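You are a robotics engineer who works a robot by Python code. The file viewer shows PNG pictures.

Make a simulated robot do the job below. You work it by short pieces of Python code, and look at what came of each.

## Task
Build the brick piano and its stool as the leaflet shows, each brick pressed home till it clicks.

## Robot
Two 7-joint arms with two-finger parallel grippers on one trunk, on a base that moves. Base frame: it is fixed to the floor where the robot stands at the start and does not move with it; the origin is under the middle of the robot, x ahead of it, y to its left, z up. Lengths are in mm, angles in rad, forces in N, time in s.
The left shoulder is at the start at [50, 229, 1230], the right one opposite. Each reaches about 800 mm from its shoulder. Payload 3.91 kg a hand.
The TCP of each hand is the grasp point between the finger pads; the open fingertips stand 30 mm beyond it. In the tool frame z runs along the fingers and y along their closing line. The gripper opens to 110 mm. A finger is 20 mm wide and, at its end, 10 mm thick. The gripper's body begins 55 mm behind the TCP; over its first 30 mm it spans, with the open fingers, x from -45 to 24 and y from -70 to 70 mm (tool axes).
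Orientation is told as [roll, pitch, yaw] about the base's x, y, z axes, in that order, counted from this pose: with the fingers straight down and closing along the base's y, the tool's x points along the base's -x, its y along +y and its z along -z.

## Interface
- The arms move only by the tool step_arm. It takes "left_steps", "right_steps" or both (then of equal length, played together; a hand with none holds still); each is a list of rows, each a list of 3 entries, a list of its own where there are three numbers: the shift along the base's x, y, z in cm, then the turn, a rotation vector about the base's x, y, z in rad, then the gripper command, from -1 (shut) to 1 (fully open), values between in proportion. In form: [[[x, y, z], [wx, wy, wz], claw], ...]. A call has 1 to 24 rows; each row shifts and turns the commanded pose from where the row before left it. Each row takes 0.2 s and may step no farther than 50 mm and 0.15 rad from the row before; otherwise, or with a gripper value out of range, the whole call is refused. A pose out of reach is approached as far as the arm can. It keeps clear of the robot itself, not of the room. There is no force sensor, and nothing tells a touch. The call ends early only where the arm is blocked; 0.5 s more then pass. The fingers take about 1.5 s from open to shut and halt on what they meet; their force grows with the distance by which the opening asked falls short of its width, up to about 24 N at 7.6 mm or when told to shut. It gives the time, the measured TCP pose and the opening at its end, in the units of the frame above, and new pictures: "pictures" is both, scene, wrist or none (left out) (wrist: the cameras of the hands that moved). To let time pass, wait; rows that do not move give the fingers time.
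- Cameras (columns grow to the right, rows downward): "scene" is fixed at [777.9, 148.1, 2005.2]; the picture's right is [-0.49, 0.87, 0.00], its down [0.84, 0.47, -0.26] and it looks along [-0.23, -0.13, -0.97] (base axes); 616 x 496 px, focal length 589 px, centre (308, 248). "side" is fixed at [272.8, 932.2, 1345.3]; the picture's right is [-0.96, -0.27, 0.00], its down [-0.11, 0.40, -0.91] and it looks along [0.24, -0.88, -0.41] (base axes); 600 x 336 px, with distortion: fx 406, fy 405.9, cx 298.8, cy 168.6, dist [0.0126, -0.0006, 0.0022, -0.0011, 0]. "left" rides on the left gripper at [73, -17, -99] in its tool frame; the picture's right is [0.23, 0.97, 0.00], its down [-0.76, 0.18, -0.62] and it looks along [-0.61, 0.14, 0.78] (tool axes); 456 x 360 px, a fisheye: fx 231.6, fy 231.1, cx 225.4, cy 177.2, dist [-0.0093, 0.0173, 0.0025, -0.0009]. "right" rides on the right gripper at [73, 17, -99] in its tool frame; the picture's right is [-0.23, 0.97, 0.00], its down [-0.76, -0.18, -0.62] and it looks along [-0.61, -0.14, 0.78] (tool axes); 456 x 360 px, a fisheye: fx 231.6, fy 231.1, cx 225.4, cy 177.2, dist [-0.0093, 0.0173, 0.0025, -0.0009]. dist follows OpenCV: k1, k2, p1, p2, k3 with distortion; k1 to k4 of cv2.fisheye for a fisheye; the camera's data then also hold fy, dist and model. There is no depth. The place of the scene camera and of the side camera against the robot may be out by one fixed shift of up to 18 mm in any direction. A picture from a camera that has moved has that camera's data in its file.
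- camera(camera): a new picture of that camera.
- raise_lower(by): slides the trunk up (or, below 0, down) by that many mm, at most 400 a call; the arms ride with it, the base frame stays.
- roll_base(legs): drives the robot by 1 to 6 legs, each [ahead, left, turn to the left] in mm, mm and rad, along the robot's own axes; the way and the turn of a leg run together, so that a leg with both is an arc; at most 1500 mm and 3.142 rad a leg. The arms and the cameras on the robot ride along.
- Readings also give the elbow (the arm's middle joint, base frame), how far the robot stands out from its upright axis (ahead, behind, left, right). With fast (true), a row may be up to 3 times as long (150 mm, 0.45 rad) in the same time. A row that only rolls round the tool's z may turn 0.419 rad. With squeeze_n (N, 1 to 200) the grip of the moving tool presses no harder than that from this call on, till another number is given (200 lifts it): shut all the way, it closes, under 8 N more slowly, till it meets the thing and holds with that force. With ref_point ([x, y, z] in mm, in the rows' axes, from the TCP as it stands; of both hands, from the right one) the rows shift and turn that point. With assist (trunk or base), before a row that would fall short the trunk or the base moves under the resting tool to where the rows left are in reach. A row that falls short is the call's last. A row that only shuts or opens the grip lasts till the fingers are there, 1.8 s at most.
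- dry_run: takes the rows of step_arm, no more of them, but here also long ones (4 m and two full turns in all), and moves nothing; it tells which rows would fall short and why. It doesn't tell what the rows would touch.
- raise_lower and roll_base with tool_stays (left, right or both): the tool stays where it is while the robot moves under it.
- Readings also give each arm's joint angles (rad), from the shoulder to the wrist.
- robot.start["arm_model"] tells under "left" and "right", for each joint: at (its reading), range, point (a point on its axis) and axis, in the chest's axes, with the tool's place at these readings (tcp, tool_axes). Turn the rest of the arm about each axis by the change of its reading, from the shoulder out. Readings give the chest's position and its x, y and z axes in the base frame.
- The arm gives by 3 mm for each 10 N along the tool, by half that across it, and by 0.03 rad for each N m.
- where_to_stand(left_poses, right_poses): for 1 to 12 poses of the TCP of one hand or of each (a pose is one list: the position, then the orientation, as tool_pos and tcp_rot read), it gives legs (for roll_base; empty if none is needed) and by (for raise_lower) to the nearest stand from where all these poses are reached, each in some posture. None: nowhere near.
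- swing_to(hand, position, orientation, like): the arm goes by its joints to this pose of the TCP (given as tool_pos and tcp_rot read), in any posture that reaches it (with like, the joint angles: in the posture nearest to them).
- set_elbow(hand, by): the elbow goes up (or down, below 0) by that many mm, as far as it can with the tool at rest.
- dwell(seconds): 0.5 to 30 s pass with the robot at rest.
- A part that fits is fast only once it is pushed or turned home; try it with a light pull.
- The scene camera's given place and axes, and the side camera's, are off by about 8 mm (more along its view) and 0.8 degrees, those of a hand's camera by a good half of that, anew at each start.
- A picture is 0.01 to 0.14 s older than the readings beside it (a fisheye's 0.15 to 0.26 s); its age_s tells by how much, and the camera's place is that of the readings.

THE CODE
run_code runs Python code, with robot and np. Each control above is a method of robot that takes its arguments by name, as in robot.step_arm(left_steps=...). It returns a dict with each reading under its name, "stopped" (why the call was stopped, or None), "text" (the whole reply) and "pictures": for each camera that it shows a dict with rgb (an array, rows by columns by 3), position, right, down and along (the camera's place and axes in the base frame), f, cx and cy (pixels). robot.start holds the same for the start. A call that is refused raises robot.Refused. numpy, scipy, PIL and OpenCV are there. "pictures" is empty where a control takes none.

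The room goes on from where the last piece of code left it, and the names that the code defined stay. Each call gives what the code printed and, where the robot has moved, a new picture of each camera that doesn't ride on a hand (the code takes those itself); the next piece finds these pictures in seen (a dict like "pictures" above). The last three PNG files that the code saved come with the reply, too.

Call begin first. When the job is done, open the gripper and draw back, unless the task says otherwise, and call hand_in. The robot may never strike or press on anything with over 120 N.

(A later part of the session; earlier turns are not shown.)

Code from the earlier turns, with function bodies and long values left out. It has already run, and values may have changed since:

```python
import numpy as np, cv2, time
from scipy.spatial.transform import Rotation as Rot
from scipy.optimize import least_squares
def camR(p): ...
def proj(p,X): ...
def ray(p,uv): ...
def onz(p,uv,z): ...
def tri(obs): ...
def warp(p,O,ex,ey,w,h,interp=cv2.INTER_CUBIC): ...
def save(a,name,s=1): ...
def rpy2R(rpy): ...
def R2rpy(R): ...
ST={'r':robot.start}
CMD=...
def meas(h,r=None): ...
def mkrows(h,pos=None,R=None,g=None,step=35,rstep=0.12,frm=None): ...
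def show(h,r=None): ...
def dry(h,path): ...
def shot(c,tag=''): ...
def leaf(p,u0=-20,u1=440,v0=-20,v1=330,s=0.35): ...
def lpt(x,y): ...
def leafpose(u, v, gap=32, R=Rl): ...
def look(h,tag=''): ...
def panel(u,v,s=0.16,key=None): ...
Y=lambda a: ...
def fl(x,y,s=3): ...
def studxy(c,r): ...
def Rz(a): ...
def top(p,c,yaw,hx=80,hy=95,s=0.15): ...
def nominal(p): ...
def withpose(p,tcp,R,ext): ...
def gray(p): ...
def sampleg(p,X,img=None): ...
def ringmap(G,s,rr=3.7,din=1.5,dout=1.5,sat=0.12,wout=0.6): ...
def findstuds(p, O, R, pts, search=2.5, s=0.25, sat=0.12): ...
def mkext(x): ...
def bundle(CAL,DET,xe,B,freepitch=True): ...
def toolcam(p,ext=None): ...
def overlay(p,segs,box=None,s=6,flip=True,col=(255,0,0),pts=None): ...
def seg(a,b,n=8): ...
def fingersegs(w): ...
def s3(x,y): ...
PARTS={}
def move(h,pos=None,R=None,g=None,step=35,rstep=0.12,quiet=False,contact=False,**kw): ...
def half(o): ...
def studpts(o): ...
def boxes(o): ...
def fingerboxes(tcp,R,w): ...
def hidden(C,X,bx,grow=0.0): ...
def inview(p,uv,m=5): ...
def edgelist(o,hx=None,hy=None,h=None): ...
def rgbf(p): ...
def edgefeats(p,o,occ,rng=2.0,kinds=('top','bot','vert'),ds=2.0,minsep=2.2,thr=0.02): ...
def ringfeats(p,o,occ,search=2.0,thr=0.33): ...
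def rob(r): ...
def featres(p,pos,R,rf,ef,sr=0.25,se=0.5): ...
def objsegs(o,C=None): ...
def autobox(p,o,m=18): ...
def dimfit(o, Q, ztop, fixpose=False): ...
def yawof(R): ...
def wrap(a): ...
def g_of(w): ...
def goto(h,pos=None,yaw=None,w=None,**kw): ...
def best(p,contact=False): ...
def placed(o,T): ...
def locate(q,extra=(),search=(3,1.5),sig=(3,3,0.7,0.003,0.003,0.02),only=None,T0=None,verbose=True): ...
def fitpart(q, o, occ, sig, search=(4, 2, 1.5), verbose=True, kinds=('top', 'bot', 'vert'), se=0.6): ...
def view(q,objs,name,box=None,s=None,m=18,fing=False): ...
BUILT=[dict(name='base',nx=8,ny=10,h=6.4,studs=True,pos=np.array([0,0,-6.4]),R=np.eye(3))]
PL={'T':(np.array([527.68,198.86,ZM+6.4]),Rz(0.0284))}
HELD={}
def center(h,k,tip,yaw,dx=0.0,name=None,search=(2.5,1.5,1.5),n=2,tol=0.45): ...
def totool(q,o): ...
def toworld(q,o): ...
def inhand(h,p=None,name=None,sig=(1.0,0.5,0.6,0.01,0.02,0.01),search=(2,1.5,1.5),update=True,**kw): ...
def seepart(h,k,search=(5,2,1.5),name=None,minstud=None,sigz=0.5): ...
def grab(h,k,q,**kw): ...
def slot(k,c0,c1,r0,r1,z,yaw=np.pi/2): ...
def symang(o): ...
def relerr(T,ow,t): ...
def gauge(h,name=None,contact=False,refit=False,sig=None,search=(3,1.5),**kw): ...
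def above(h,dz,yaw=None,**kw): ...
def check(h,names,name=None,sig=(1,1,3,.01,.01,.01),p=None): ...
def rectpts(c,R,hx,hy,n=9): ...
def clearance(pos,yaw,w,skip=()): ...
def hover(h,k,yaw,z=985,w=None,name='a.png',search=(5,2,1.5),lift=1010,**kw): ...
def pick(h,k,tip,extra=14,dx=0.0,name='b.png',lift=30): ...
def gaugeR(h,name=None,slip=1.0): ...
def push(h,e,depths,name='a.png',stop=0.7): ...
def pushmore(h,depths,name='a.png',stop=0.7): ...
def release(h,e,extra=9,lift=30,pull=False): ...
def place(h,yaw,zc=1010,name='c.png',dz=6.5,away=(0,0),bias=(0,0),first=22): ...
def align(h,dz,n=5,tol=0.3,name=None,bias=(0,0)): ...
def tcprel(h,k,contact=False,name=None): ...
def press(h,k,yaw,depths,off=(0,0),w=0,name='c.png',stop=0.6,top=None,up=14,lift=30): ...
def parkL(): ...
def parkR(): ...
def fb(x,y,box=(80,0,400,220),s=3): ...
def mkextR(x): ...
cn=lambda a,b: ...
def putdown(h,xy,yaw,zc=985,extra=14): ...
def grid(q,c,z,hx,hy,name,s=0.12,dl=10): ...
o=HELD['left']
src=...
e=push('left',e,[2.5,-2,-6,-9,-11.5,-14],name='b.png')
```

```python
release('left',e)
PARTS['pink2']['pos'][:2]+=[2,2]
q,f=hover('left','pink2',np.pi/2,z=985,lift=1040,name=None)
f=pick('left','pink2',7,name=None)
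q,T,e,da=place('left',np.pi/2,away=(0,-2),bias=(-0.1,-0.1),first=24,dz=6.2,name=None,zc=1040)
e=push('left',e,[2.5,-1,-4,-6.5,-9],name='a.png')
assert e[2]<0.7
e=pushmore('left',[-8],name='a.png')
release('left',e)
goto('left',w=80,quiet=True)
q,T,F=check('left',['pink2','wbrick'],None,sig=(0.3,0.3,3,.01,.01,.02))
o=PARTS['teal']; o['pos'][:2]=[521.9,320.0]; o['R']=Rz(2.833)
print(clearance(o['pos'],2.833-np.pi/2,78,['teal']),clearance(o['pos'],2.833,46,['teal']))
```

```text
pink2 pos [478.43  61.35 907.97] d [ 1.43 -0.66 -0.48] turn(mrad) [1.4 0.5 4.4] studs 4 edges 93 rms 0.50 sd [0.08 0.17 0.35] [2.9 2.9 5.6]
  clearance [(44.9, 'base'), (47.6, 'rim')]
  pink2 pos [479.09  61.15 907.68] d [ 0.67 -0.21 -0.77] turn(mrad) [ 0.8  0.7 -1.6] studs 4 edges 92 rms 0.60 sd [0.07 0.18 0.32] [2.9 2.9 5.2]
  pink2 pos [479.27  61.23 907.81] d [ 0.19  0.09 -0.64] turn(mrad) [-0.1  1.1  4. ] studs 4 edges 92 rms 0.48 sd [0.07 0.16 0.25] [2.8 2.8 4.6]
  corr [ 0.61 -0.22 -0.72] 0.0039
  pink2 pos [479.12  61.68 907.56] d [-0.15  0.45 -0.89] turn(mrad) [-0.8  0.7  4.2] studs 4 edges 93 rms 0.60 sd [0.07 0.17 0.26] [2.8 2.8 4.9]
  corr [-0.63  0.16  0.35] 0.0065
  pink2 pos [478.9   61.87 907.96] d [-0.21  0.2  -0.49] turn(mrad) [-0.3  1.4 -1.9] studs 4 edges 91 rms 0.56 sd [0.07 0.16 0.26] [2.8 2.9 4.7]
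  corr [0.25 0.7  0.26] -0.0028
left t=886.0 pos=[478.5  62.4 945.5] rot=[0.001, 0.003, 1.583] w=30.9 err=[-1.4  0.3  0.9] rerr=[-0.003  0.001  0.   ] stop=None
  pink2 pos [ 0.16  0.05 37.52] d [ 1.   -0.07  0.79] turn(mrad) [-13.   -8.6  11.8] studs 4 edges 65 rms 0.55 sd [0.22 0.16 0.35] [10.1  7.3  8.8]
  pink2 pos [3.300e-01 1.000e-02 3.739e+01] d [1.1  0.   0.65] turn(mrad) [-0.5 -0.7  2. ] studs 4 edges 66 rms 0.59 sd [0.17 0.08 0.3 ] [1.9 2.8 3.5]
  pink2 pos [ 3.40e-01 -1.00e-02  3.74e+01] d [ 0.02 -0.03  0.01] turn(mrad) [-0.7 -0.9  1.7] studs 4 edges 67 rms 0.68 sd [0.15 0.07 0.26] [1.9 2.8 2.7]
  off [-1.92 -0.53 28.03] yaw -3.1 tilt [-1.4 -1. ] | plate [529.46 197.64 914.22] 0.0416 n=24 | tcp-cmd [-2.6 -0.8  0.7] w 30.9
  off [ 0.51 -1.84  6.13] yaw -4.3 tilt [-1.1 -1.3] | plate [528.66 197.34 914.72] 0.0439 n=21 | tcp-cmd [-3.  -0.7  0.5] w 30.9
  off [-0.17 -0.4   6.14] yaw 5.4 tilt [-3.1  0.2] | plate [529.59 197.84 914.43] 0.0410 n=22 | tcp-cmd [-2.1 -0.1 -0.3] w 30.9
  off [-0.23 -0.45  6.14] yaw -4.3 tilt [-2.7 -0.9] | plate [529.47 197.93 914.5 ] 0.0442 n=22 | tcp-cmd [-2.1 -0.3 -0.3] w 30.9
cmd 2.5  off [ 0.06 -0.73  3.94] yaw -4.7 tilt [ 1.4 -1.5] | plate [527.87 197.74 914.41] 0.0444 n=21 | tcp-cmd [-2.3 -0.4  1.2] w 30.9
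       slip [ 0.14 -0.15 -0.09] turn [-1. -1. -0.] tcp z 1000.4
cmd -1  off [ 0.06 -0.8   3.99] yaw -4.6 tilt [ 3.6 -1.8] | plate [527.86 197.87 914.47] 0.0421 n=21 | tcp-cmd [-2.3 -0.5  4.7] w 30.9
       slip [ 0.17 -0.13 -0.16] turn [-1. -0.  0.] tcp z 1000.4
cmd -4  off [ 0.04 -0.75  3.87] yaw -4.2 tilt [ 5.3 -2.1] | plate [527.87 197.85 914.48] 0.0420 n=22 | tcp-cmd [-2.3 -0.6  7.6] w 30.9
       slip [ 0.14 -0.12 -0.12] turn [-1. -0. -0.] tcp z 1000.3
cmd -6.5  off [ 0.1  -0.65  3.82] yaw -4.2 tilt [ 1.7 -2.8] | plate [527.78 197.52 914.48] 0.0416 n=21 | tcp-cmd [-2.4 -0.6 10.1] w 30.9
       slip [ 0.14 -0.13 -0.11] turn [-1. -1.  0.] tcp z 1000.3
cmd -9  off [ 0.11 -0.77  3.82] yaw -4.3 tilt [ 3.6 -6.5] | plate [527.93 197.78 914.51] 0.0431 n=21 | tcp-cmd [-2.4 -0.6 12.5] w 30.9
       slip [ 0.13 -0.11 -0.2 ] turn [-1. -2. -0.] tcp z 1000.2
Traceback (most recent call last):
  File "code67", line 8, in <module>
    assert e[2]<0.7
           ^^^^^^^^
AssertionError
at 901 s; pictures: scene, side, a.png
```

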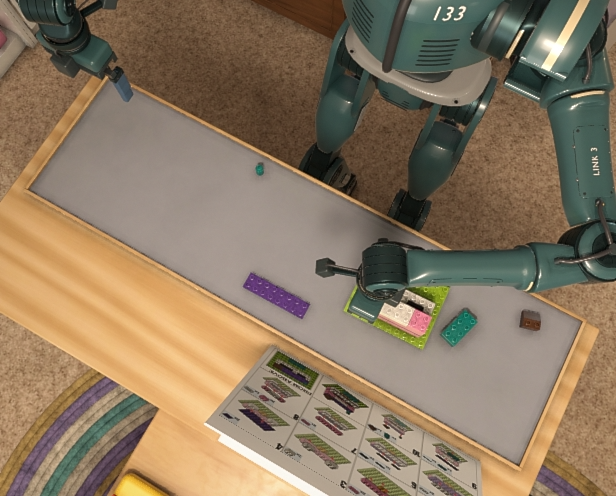

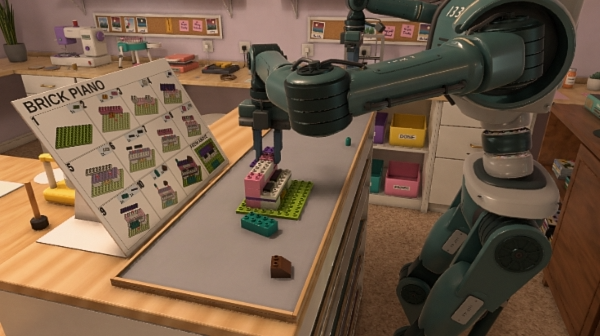

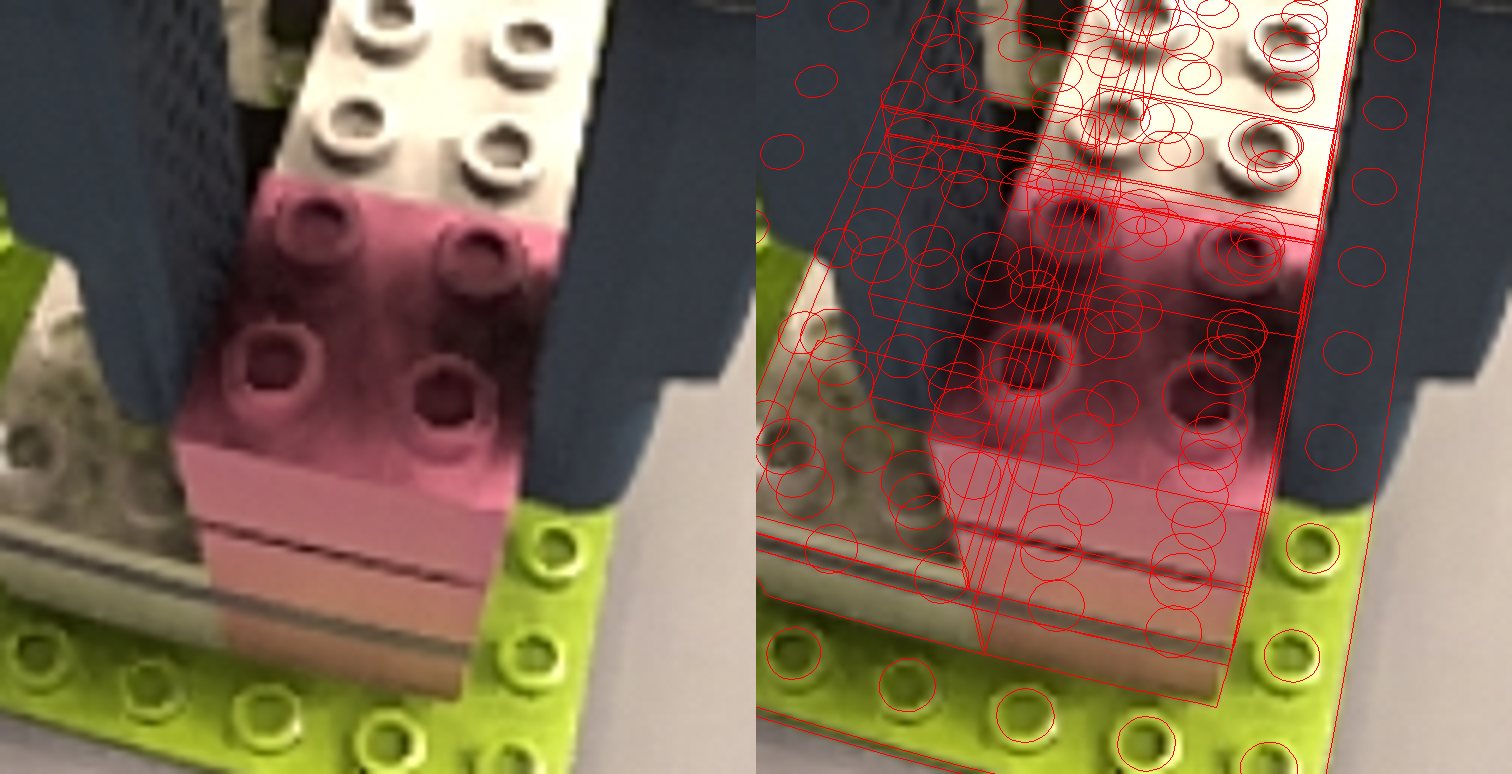

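```python
P=CMD['left'][0].copy(); P[2]=ST['z0']+6; move('left',P,step=3,contact=True)
q,T,e,da=align('left',6.0,n=6,tol=0.25,bias=(0,0.1))
e=push('left',e,[2.5],name='a.png')
if np.abs(e[:2]).max()<0.4:
    e=pushmore('left',[-1,-4,-6.5,-9],name='a.png',stop=0.4)
```

```text
left t=902.1 pos=[ 561.   151.2 1002.9] rot=[0.001, 0.002, 1.612] w=30.9 err=[-3.1 -0.1  0.2] rerr=[-0.002  0.001 -0.003] stop=None
  off [-0.16 -0.53  6.87] yaw -3.8 tilt [-1.3  0.4] | plate [529.22 198.09 914.11] 0.0428 n=22 | tcp-cmd [-2.8  0.   0.2] w 30.9
  off [ 0.02 -0.53  5.93] yaw 6.6 tilt [0.7 1.2] | plate [529.62 197.73 914.57] 0.0390 n=22 | tcp-cmd [-2.1 -2.1  0.7] w 30.9
  off [-0.23  0.42  6.01] yaw -4.1 tilt [-0.1  0.1] | plate [529.38 197.68 914.49] 0.0422 n=20 | tcp-cmd [-3.  -0.7  0.5] w 30.9
  off [-0.24  0.4   5.96] yaw -3.9 tilt [0.2 0.3] | plate [529.44 197.54 914.52] 0.0433 n=20 | tcp-cmd [-3.1 -0.5  0.5] w 30.9
cmd 2.5  off [-0.24 -0.01  3.61] yaw -4.7 tilt [ 0.1 -0.3] | plate [528.52 199.11 915.5 ] 0.0423 n=22 | tcp-cmd [-2.3  1.1  2. ] w 30.9
       slip [ 0.26 -0.18 -0.5 ] turn [-1. -2.  0.] tcp z 1000.7
cmd -1  off [-0.24 -0.01  2.86] yaw -3.4 tilt [ 0.9 -2.5] | plate [527.99 199.33 915.5 ] 0.0433 n=21 | tcp-cmd [-2.8  1.3  4.9] w 30.9
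       slip [ 0.19 -0.14 -0.35] turn [-1. -2. -0.] tcp z 1000.1
cmd -4  off [-0.19 -0.06  2.66] yaw -3.4 tilt [ 1.6 -3.7] | plate [527.81 199.37 915.53] 0.0452 n=21 | tcp-cmd [-2.8  1.3  7.6] w 30.9
       slip [ 0.2  -0.16 -0.41] turn [-1. -3. -0.] tcp z 999.8
cmd -6.5  off [-0.14 -0.11  0.57] yaw -3.7 tilt [ 6.7 -2.2] | plate [527.61 197.05 914.95] 0.0447 n=21 | tcp-cmd [-2.9 -1.   6.7] w 30.9
       slip [ 0.3  -0.2  -1.09] turn [-1. -8.  1.] tcp z 996.4
cmd -9  off [-0.11 -0.12  0.54] yaw -4.0 tilt [ 5.1 -2.2] | plate [527.68 196.98 914.95] 0.0450 n=21 | tcp-cmd [-2.8 -1.   9.2] w 30.9
       slip [ 0.29 -0.21 -1.07] turn [-1. -8.  1.] tcp z 996.4
at 911 s; pictures: scene, side, a.png
```

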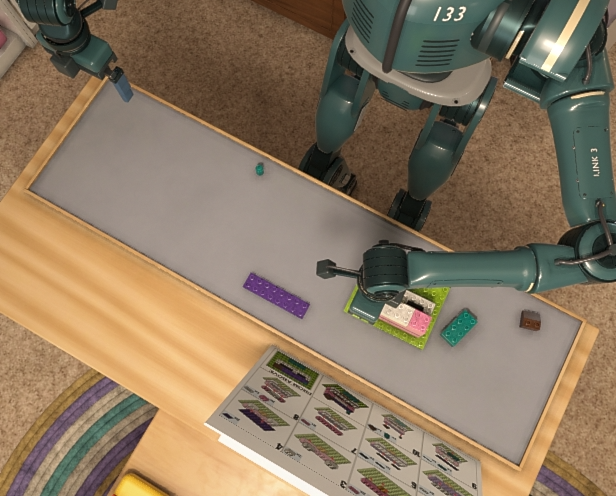

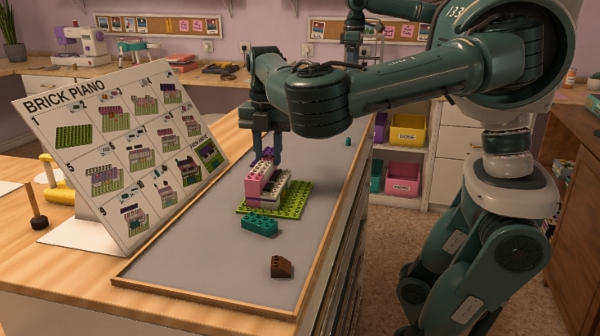

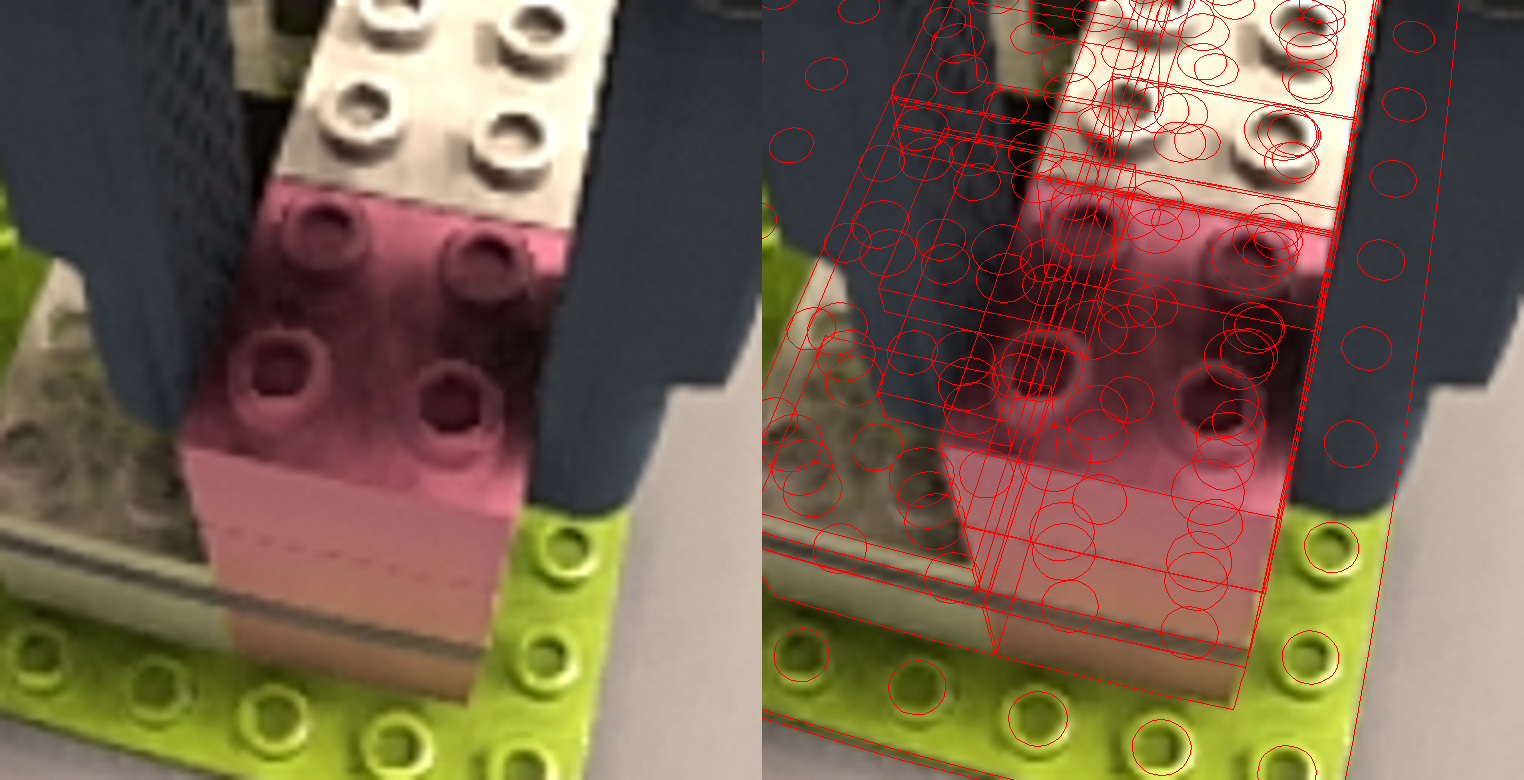

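```python
release('left',e,pull=True)
goto('left',w=80,quiet=True)
q,T,F=check('left',['pink2','wbrick'],None,sig=(0.3,0.3,3,.01,.01,.02))
o=PARTS['teal']; o['pos'][:2]=[521.9,320.0]; o['R']=Rz(2.833)
print(clearance(o['pos'],2.833-np.pi/2,78,['teal']),clearance(o['pos'],2.833,46,['teal']))
q,f=hover('left','teal',2.833-np.pi/2,z=1020,lift=1040,w=90)
```

```text
pull  off [-0.12 -0.13  0.76] yaw -3.9 tilt [ 6.4 -1.3] | plate [527.33 197.16 915.78] 0.0409 n=21 | tcp-cmd [-3.2 -0.8  0.1] w 30.9
       slip [ 0.29 -0.19 -1.27] turn [ -1. -10.   1.] tcp z 997.3
  plate [530.29 197.86 914.74] yaw 0.0408 tilt [ 2.3 -0.2] studs 36 rms 0.13px
  CHECK wbrick off [-0.18 -0.14  0.1 ] yaw -1.4 tilt [2.9 7.7] studs 6 edges 59 sdz 0.32
  CHECK pink2 off [-0.15 -0.13  0.11] yaw -8.7 tilt [2.2 2.2] studs 4 edges 45 sdz 0.44
[(16.4, 'base'), (73.8, 'slope')] [(8.1, 'base'), (85.1, 'slope')]
  teal pos [523.06 320.46 907.1 ] d [ 1.17  0.47 -1.35] turn(mrad) [-0.7  1.6  3.9] studs 8 edges 138 rms 0.46 sd [0.07 0.13 0.32] [2.8 2.9 3. ]
  clearance [(16.9, 'base'), (73.8, 'slope')]
at 920 s; pictures: scene, side, a.png
```

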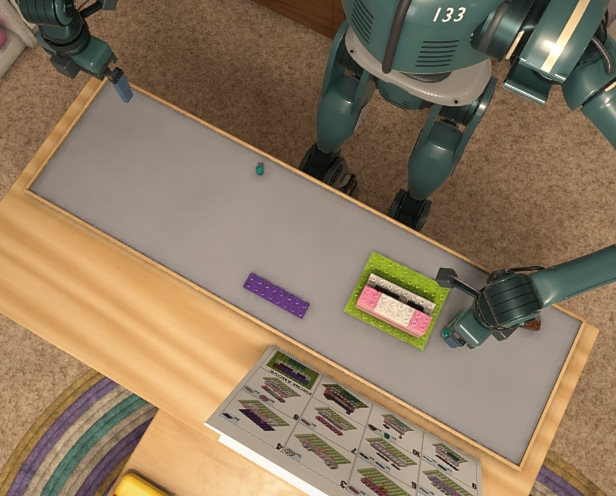

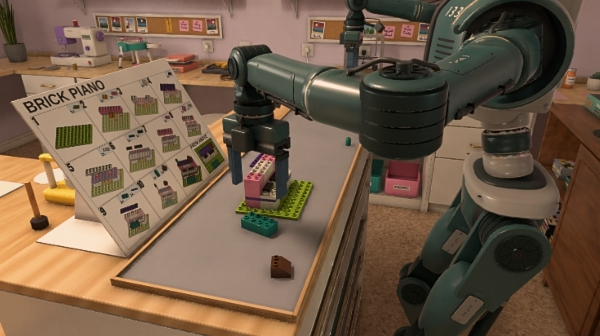

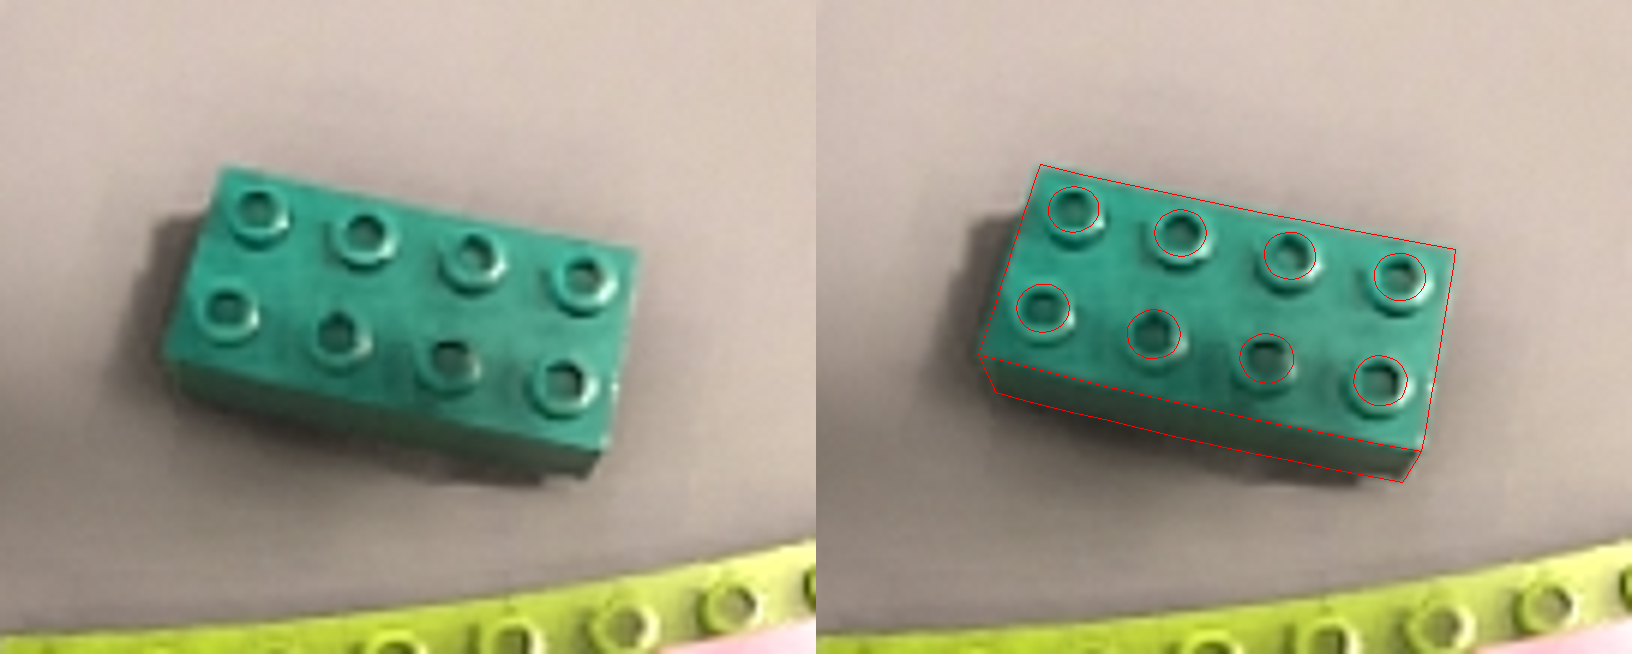

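```python
f=pick('left','teal',7.5,name='b.png')
q,T,e,da=place('left',0.0,bias=(0,0),first=14,dz=6.2,name=None,zc=1040)
e=push('left',e,[2.5],name='a.png')
assert np.abs(e[:2]).max()<0.45
e=pushmore('left',[-2,-6,-9,-11.5,-14],name='a.png')
```

```text
teal pos [523.53 319.67 906.94] d [ 0.48 -0.8  -1.51] turn(mrad) [ 0.3  0.4 -5.5] studs 8 edges 140 rms 0.39 sd [0.06 0.12 0.21] [2.7 2.7 2.8]
  teal pos [523.46 320.05 907.13] d [-0.06  0.39 -1.32] turn(mrad) [-0.8  1.3  3.2] studs 8 edges 140 rms 0.46 sd [0.05 0.11 0.17] [2.6 2.7 2.7]
  corr [-0.24 -0.05 -0.61] 0.0036
  teal pos [523.39 319.68 907.1 ] d [-0.07 -0.36 -1.35] turn(mrad) [-0.9  0.6  1.5] studs 8 edges 140 rms 0.49 sd [0.05 0.11 0.17] [2.6 2.7 2.8]
  corr [ 0.31  0.05 -0.16] 0.0036
left t=926.0 pos=[521.6 319.1 945.2] rot=[-0.001, 0.006, 1.266] w=62.9 err=[-2.4 -0.9  0.7] rerr=[-0.006  0.001  0.002] stop=None
  teal pos [-0.67 -0.17 38.21] d [-0.37 -0.11  0.56] turn(mrad) [ 6.5 -5.5  7.3] studs 8 edges 114 rms 0.40 sd [0.14 0.09 0.21] [6.6 4.7 4. ]
  teal pos [-0.57 -0.06 38.17] d [-0.31 -0.06  0.52] turn(mrad) [ 0.  -1.5  3. ] studs 8 edges 113 rms 0.42 sd [0.12 0.06 0.2 ] [1.9 2.5 2.1]
  teal pos [-0.47  0.04 37.6 ] d [ 0.1   0.11 -0.57] turn(mrad) [ 0.8  1.  -0.2] studs 8 edges 113 rms 0.46 sd [0.1  0.06 0.17] [1.9 2.5 1.9]
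  off [-0.23  0.89 18.89] yaw 2.5 tilt [-0.3  1.7] | plate [529.39 197.49 913.74] 0.0404 n=11 | tcp-cmd [-2.5  0.8  0.5] w 62.9
Traceback (most recent call last):
  File "code70", line 3, in <module>
    q,T,e,da=place('left',0.0,bias=(0,0),first=14,dz=6.2,name=None,zc=1040)
             ~~~~~^^^^^^^^^^^^^^^^^^^^^^^^^^^^^^^^^^^^^^^^^^^^^^^^^^^^^^^^^
RuntimeError: plate not seen
at 935 s; pictures: scene, side, b.png, lost.png
```

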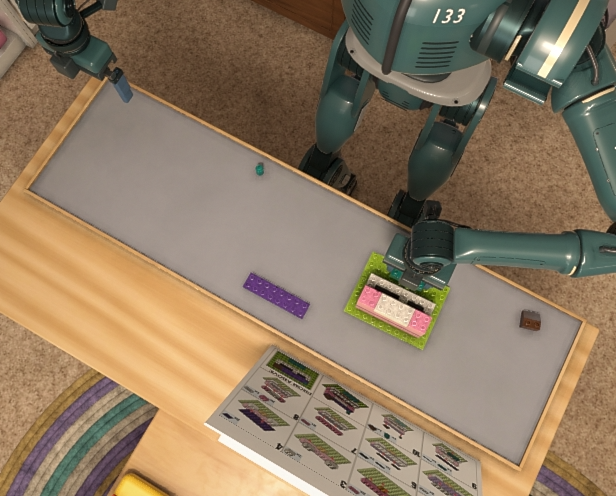

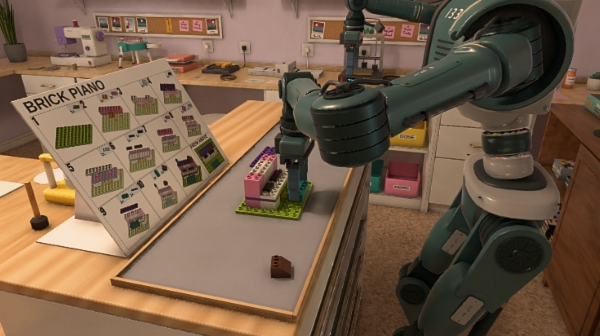

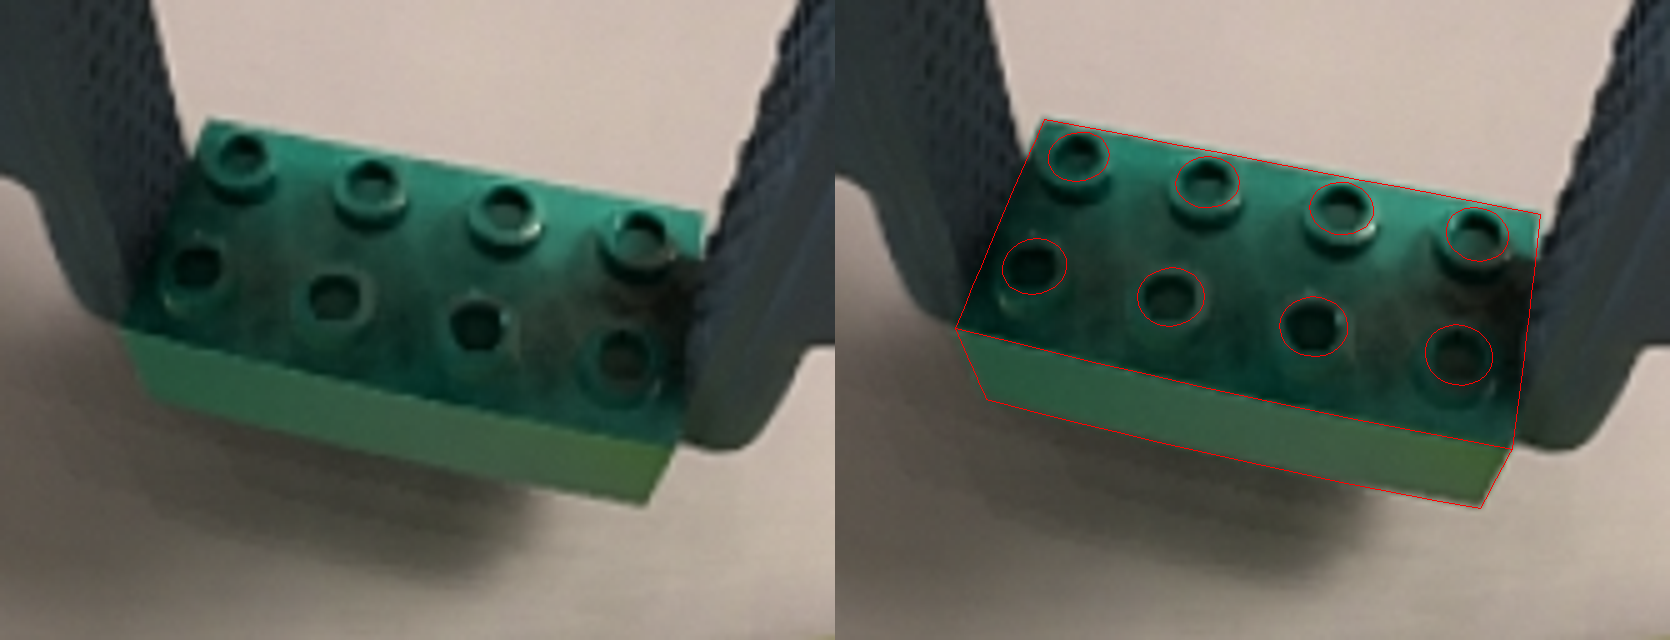

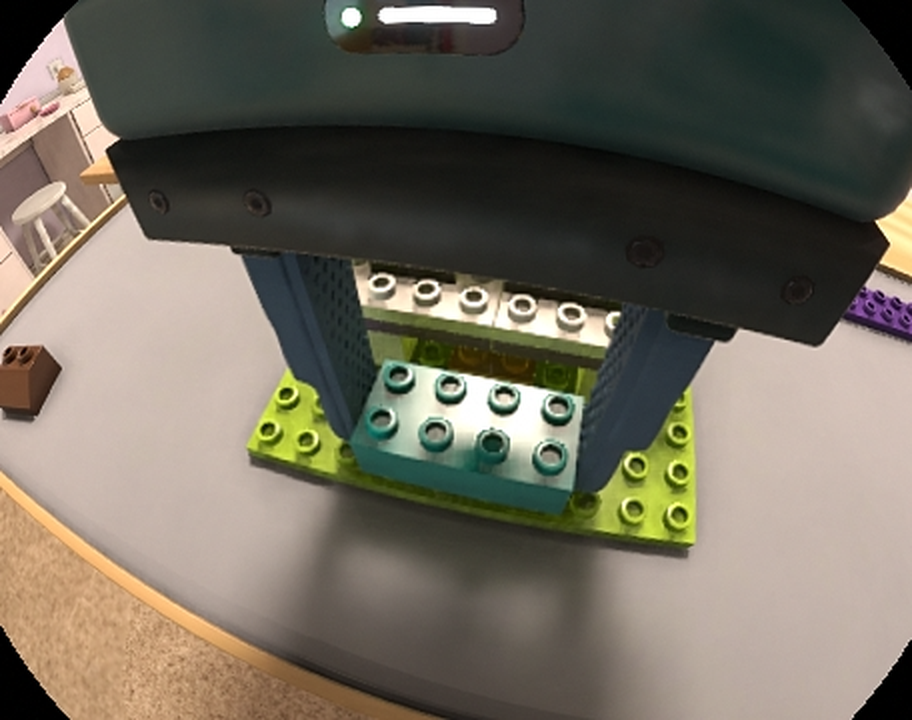

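```python
lib17=r'''
USEEDGE=[False]
def locate(q,extra=(),search=(3,1.5),sig=(3,3,0.7,0.003,0.003,0.02),only=None,T0=None,verbose=True):
    T0=T0 or PL['T']; T=T0; x=np.zeros(6)
    mk=lambda x:(T0[0]+x[:3],Rot.from_rotvec(x[3:]).as_matrix()@T0[1])
    for it,sr in enumerate(search):
        FE=[]; W=[placed(o,T) for o in BUILT]
        for o,ow in zip(BUILT,W):
            if only and o['name'] not in only: continue
            occ=fingerboxes(q['tcp'],q['R'],q['w']+1.5)+[b for z in W if z is not ow for b in boxes(z)]
            for z in list(extra)+[z for z in W if z is not ow and z['pos'][2]>ow['pos'][2]+1]:
                hx,hy=half(z); occ.append((z['pos'],z['R'],np.array([-hx-.3,-hy-.3,0]),np.array([hx+.3,hy+.3,z['h']+(2.5 if z['studs'] else 0)])))
            rf=ringfeats(q,ow,occ,sr); ef=edgefeats(q,ow,occ,rng=1.3,kinds=('top',),ds=3,minsep=0) if (USEEDGE[0] and it and o['name']=='base') else None
            FE.append((o,rf,ef))
        def res(x):
            Tt=mk(x); return np.concatenate([featres(q,Tt[0]+Tt[1]@o['pos'],Tt[1]@o['R'],rf,ef,sr=0.25 if it else 0.6,se=0.8) for o,rf,ef in FE]+[x/np.array(sig)])
        s=least_squares(res,x,x_scale=[1,1,1,.01,.01,.01]); x=s.x; T=mk(x)
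    n=sum(len(rf['P'])+(len(ef['P'])//8 if ef else 0) for o,rf,ef in FE); ST['FE']=FE
    if verbose: print(f"  plate {T[0].round(2)} yaw {yawof(T[1]):.4f} tilt {(x[3:5]*1000).round(1)} studs {n} rms {np.std(s.fun[:-6])*.25 if n else 0:.2f}px")
    return T,n
_inview=inview
def inview(p,uv,m=5): return _inview(p,uv,m if m!=2 else -2)
'''
open('lib17.py','w').write(lib17); exec(lib17); USEEDGE[0]=True
q,T,e,da=gauge('left')
pts=np.concatenate([rf['uv'] for o,rf,ef in ST['FE']]+[ef['uv'] for o,rf,ef in ST['FE'] if ef])
print([(o['name'],len(rf['P'])) for o,rf,ef in ST['FE'] if len(rf['P'])])
save(overlay(q,objsegs(placed(BUILT[0],T),q['position'])+objsegs(toworld(q,HELD['left']),q['position']),(95,75,345,230),6,pts=pts),'a.png')
```

```text
off [0.91 0.12 6.45] yaw -5.6 tilt [1.4 2.2] | plate [528.87 197.69 913.82] 0.0428 n=15 | tcp-cmd [-1.4  1.5  0.1] w 62.9
[('base', 5), ('wplA', 1)]
at 936 s; pictures: scene, side, a.png
```

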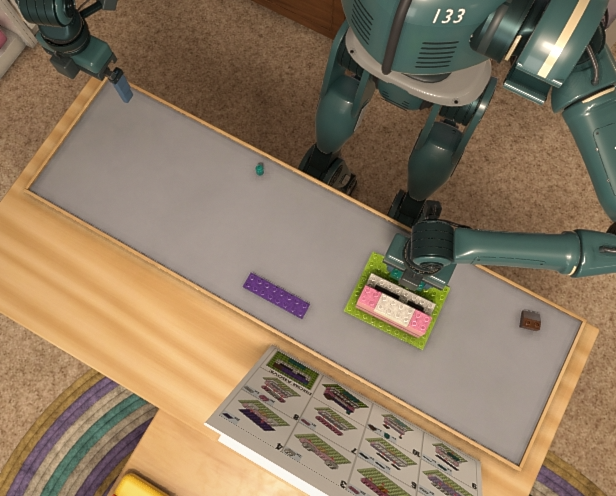

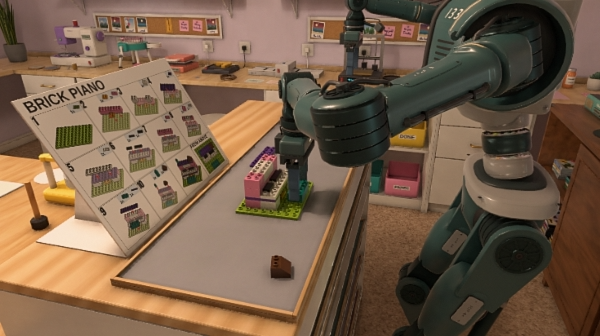

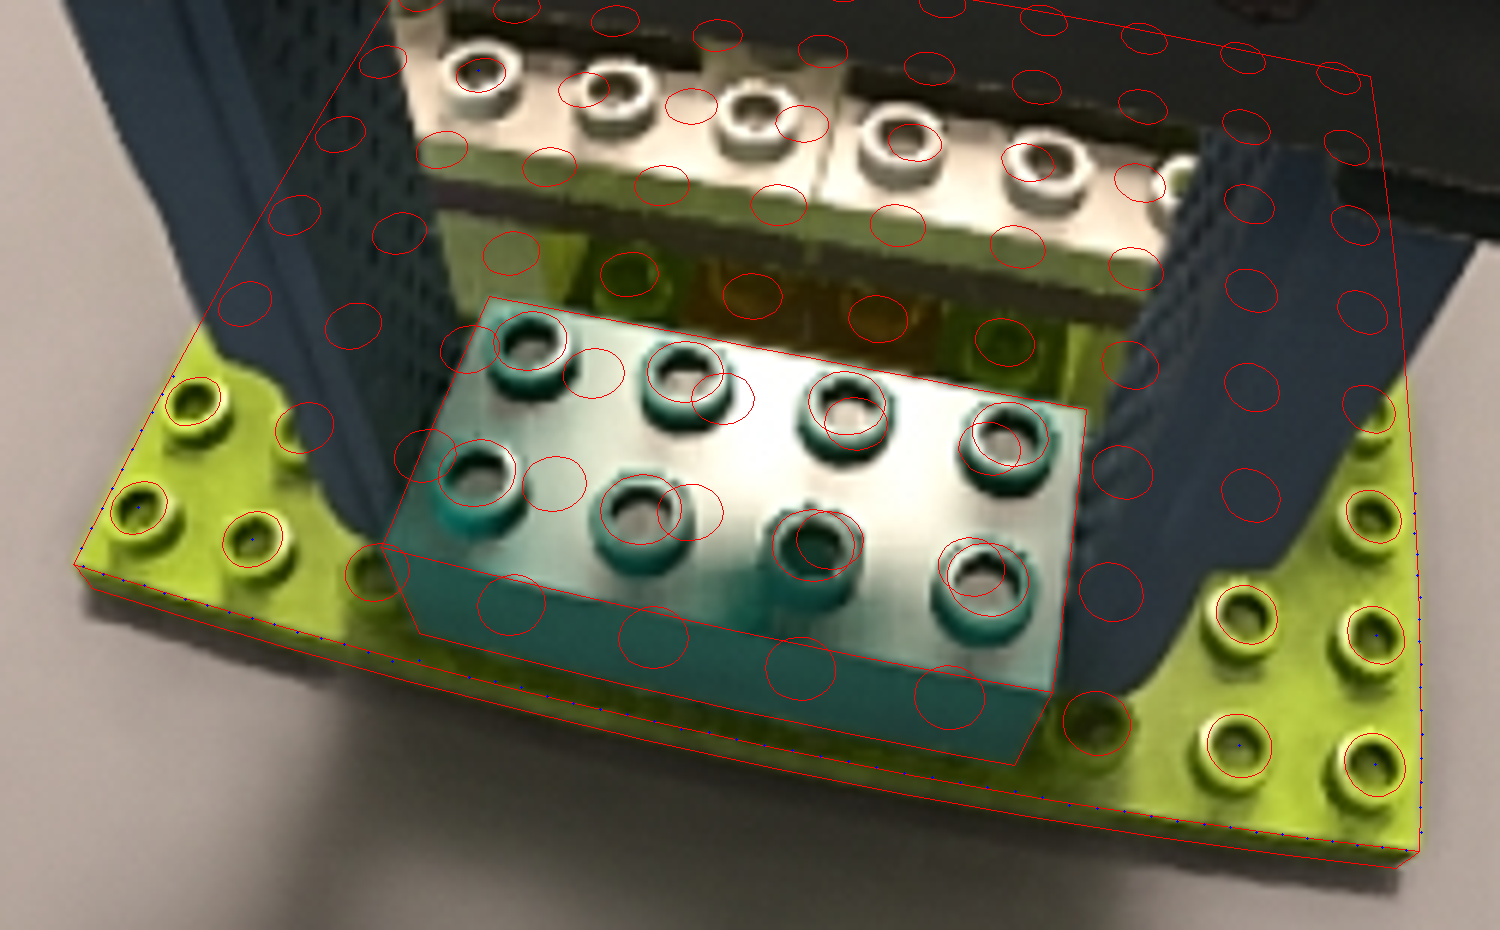

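```python
q,T,e,da=align('left',6.0,n=7,tol=0.25)
e=push('left',e,[2.5],name='a.png')
assert np.abs(e[:2]).max()<0.45
e=pushmore('left',[-2,-6,-9,-11.5,-14],name='a.png')
```

```text
off [0.95 0.18 6.42] yaw -5.6 tilt [1.2 2.2] | plate [528.84 197.67 913.89] 0.0427 n=15 | tcp-cmd [-1.4  1.6  0.2] w 62.9
  off [ 0.03 -0.31  6.34] yaw 3.7 tilt [1.7 2.3] | plate [529.24 197.39 913.76] 0.0395 n=14 | tcp-cmd [-1.2  0.3  0.2] w 62.9
  off [ 0.07 -0.35  6.36] yaw 3.3 tilt [1.8 2.4] | plate [529.18 197.5  913.61] 0.0386 n=14 | tcp-cmd [-1.2  0.1  0.5] w 62.9
  off [ 0.14 -0.37  6.3 ] yaw -5.4 tilt [2.  3.3] | plate [529.1  197.78 913.54] 0.0414 n=14 | tcp-cmd [-1.  -0.1  0.7] w 62.9
  off [-0.31  0.63  6.3 ] yaw 3.9 tilt [1.3 3.4] | plate [529.26 197.5  913.68] 0.0399 n=14 | tcp-cmd [-1.5  1.1  1.6] w 62.9
  off [ 0.08 -0.36  5.18] yaw -5.4 tilt [1.2 2.6] | plate [529.36 197.71 913.66] 0.0425 n=14 | tcp-cmd [-0.8  0.  -0.8] w 62.9
  off [ 0.13 -0.3   6.3 ] yaw 3.6 tilt [1.  2.1] | plate [528.85 197.84 913.96] 0.0394 n=14 | tcp-cmd [-1.9  0.3  1.5] w 62.9
cmd 2.5  off [-0.15  0.07  3.74] yaw -0.1 tilt [-0.   5.7] | plate [527.45 198.17 914.62] 0.0437 n=11 | tcp-cmd [-2.1  0.7  2.1] w 62.9
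       slip [ 0.31 -0.04 -0.45] turn [ 1.  3. -0.] tcp z 955.5
cmd -2  off [-0.2   0.02  3.52] yaw 0.0 tilt [2.3 2.1] | plate [527.59 198.28 914.62] 0.0443 n=11 | tcp-cmd [-2.1  0.6  6.3] w 62.9
       slip [ 0.36 -0.04 -0.53] turn [ 1.  3. -0.] tcp z 955.2
cmd -6  off [-0.14  0.03  3.15] yaw 0.7 tilt [3.5 0.3] | plate [528.24 198.03 914.51] 0.0441 n=11 | tcp-cmd [-1.5  0.3  9.9] w 62.9
       slip [ 0.32 -0.01 -0.44] turn [ 1.  3. -1.] tcp z 954.8
cmd -9  off [-0.13  0.04  2.8 ] yaw -0.6 tilt [3.  1.1] | plate [528.22 197.96 914.52] 0.0459 n=11 | tcp-cmd [-1.5  0.2 12.6] w 62.9
       slip [ 0.32 -0.   -0.4 ] turn [ 1.  4. -0.] tcp z 954.5
cmd -11.5  off [-0.08  0.05  0.29] yaw 0.2 tilt [1.5 2. ] | plate [526.85 196.97 913.96] 0.0456 n=13 | tcp-cmd [-2.8 -0.7 11.9] w 62.9
       slip [ 0.28 -0.03 -0.5 ] turn [ 1.  3. -1.] tcp z 951.3
HOME
at 948 s; pictures: scene, side, a.png
```

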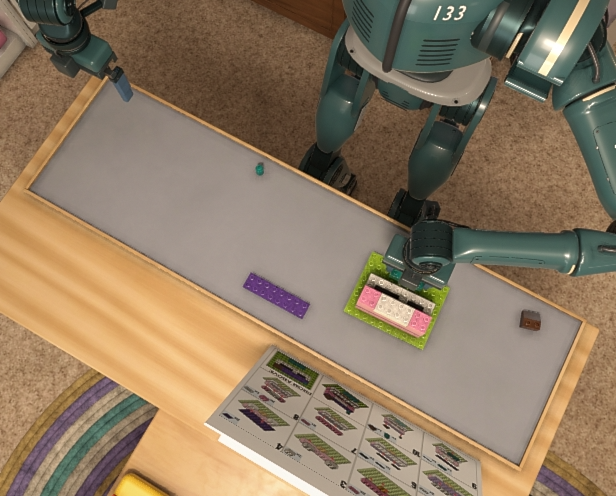

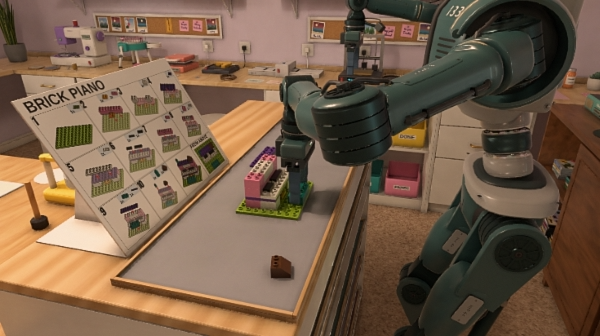

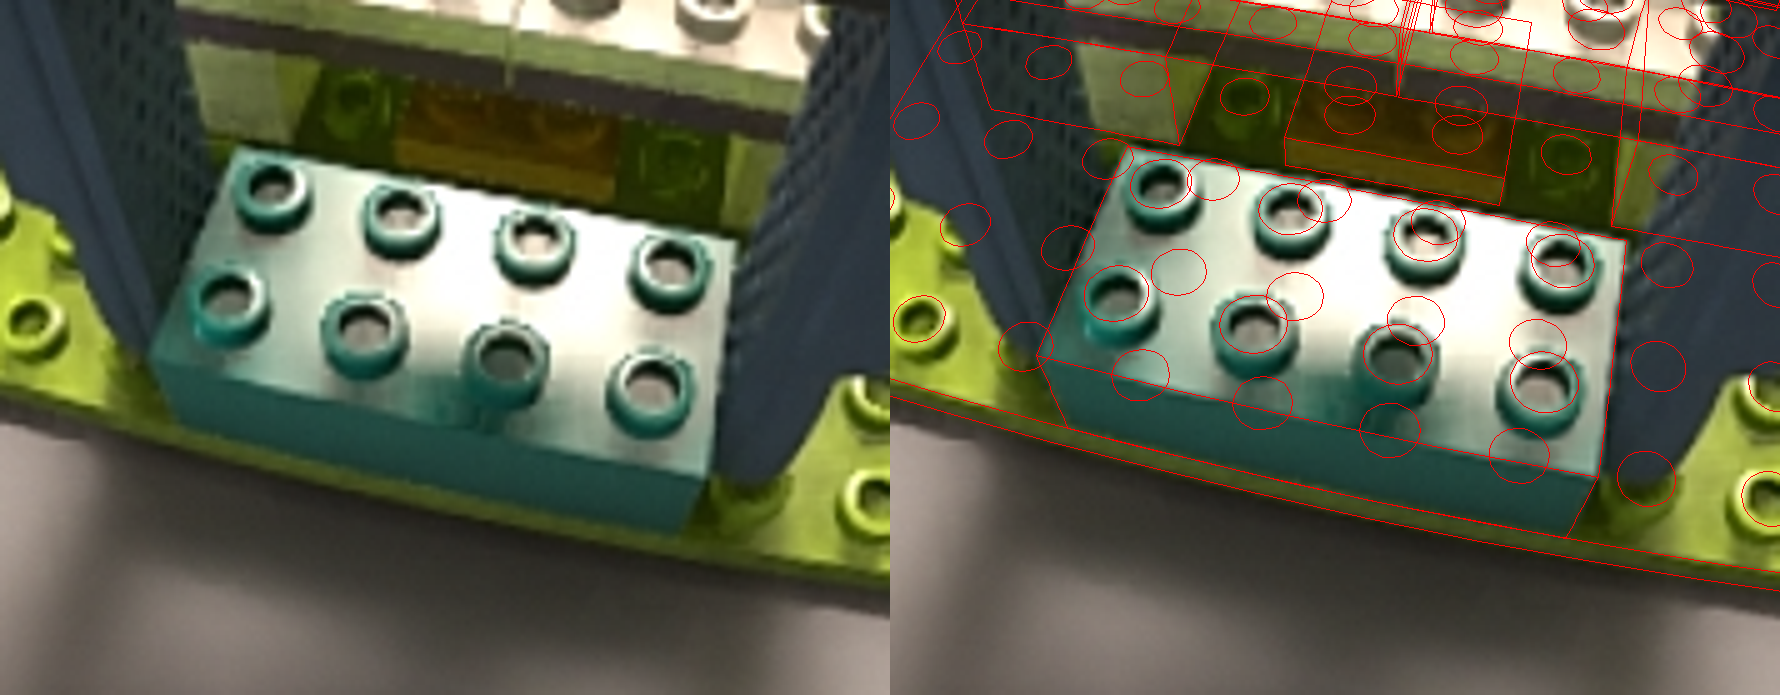

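```python
release('left',e,pull=True,lift=40)
move('left',CMD['left'][0]*[1,1,0]+[0,0,1045],quiet=True)
goto('left',[530,190,1050],np.pi/2,w=100,quiet=True)
q,T,F=check('left',['teal'],None,sig=(0.3,0.3,3,.01,.01,.02))
PARTS['long']['pos'][:2]+=[1,1]
q,f=hover('left','long',np.pi/2,z=985,lift=1045,name=None)
f=pick('left','long',1.8,name='b.png')
q,T,e,da=place('left',np.pi/2,bias=(-0.1,0),first=14,dz=6.2,name=None,zc=1045)
e=push('left',e,[2.5],name='a.png')
```

```text
pull  off [-0.07  0.09  0.28] yaw -0.6 tilt [0.6 7.8] | plate [527.38 196.97 915.98] 0.0434 n=11 | tcp-cmd [-2.  -0.5  1.1] w 62.9
       slip [ 0.26 -0.04 -0.47] turn [ 0.  2. -1.] tcp z 953.4
  plate [529.27 197.88 913.74] yaw 0.0439 tilt [ 2.1 -0.7] studs 53 rms 0.11px
  CHECK teal off [-0.14 -0.2   0.11] yaw -2.1 tilt [-5.4  1. ] studs 8 edges 92 sdz 0.46
  long pos [631.75  -2.56 907.07] d [ 2.75  1.44 -1.38] turn(mrad) [-0.8  1.8  7.3] studs 16 edges 140 rms 0.58 sd [0.04 0.11 0.23] [2.4 2.9 1.1]
  clearance [(20.9, 'rim'), (113.4, 'base')]
  long pos [632.15  -2.37 907.12] d [ 0.41  0.19 -1.33] turn(mrad) [-0.1  2.7  2.6] studs 16 edges 140 rms 0.62 sd [0.04 0.09 0.18] [2.2 2.8 1. ]
  long pos [632.82  -2.24 907.31] d [ 0.68  0.12 -1.14] turn(mrad) [ 2.8  1.7 -4.6] studs 14 edges 118 rms 0.63 sd [0.04 0.09 0.17] [2.5 2.8 1.1]
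  corr [ 0.54  0.04 -0.99] -0.0057
  long pos [633.24  -2.42 907.09] d [ 0.42 -0.18 -1.36] turn(mrad) [2.6 1.9 1.7] studs 14 edges 117 rms 0.64 sd [0.04 0.09 0.16] [2.4 2.8 1. ]
  corr [ 0.51 -0.2   0.14] 0.0031
  long pos [632.06  -2.75 907.27] d [-1.17 -0.34 -1.18] turn(mrad) [2.7 2.  1. ] studs 14 edges 118 rms 0.64 sd [0.04 0.09 0.16] [2.4 2.8 1. ]
  corr [-0.37 -0.61  0.04] 0.0029
left t=965.7 pos=[631.2  -3.9 939.4] rot=[0.002, -0.002, 1.582] w=30.9 err=[-2.7 -0.7  0.7] rerr=[0.002 0.002 0.003] stop=None
  long pos [-6.100e-01  3.000e-02  3.225e+01] d [-1.13 -0.02  0.49] turn(mrad) [-14.3 -15.3   8.2] studs 14 edges 70 rms 0.62 sd [0.11 0.06 0.19] [8.3 4.2 1.2]
  long pos [-0.37 -0.1  31.93] d [-0.92 -0.1   0.16] turn(mrad) [-0.7 -4.3  6.4] studs 14 edges 70 rms 0.69 sd [0.09 0.05 0.17] [1.9 2.4 1.1]
  long pos [-0.38 -0.12 31.93] d [-0.   -0.03  0.  ] turn(mrad) [-0.6 -2.8  1. ] studs 14 edges 70 rms 0.67 sd [0.09 0.04 0.16] [1.9 2.3 1. ]
  off [-2.12  0.32 17.34] yaw -10.2 tilt [4.6 1.4] | plate [530.28 198.08 914.31] 0.0506 n=40 | tcp-cmd [-3.3  1.2 -0.4] w 30.9
  off [0.65 0.12 7.11] yaw 5.0 tilt [3.4 3.5] | plate [529.72 198.01 914.35] 0.0473 n=40 | tcp-cmd [-3.2  1.1  0.9] w 30.9
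  off [-0.42 -0.28  6.24] yaw 4.7 tilt [4.  0.8] | plate [529.69 198.24 914.59] 0.0460 n=40 | tcp-cmd [-4.2  0.8  0.6] w 30.9
cmd 2.5  off [-0.11 -0.32  3.54] yaw 7.2 tilt [-1.4  4.3] | plate [528.89 198.01 914.32] 0.0472 n=40 | tcp-cmd [-2.4  0.3  0.6] w 30.9
       slip [ 0.22 -0.07 -0.45] turn [-2.  5. -3.] tcp z 1013.4
at 976 s; pictures: scene, side, b.png, a.png
```

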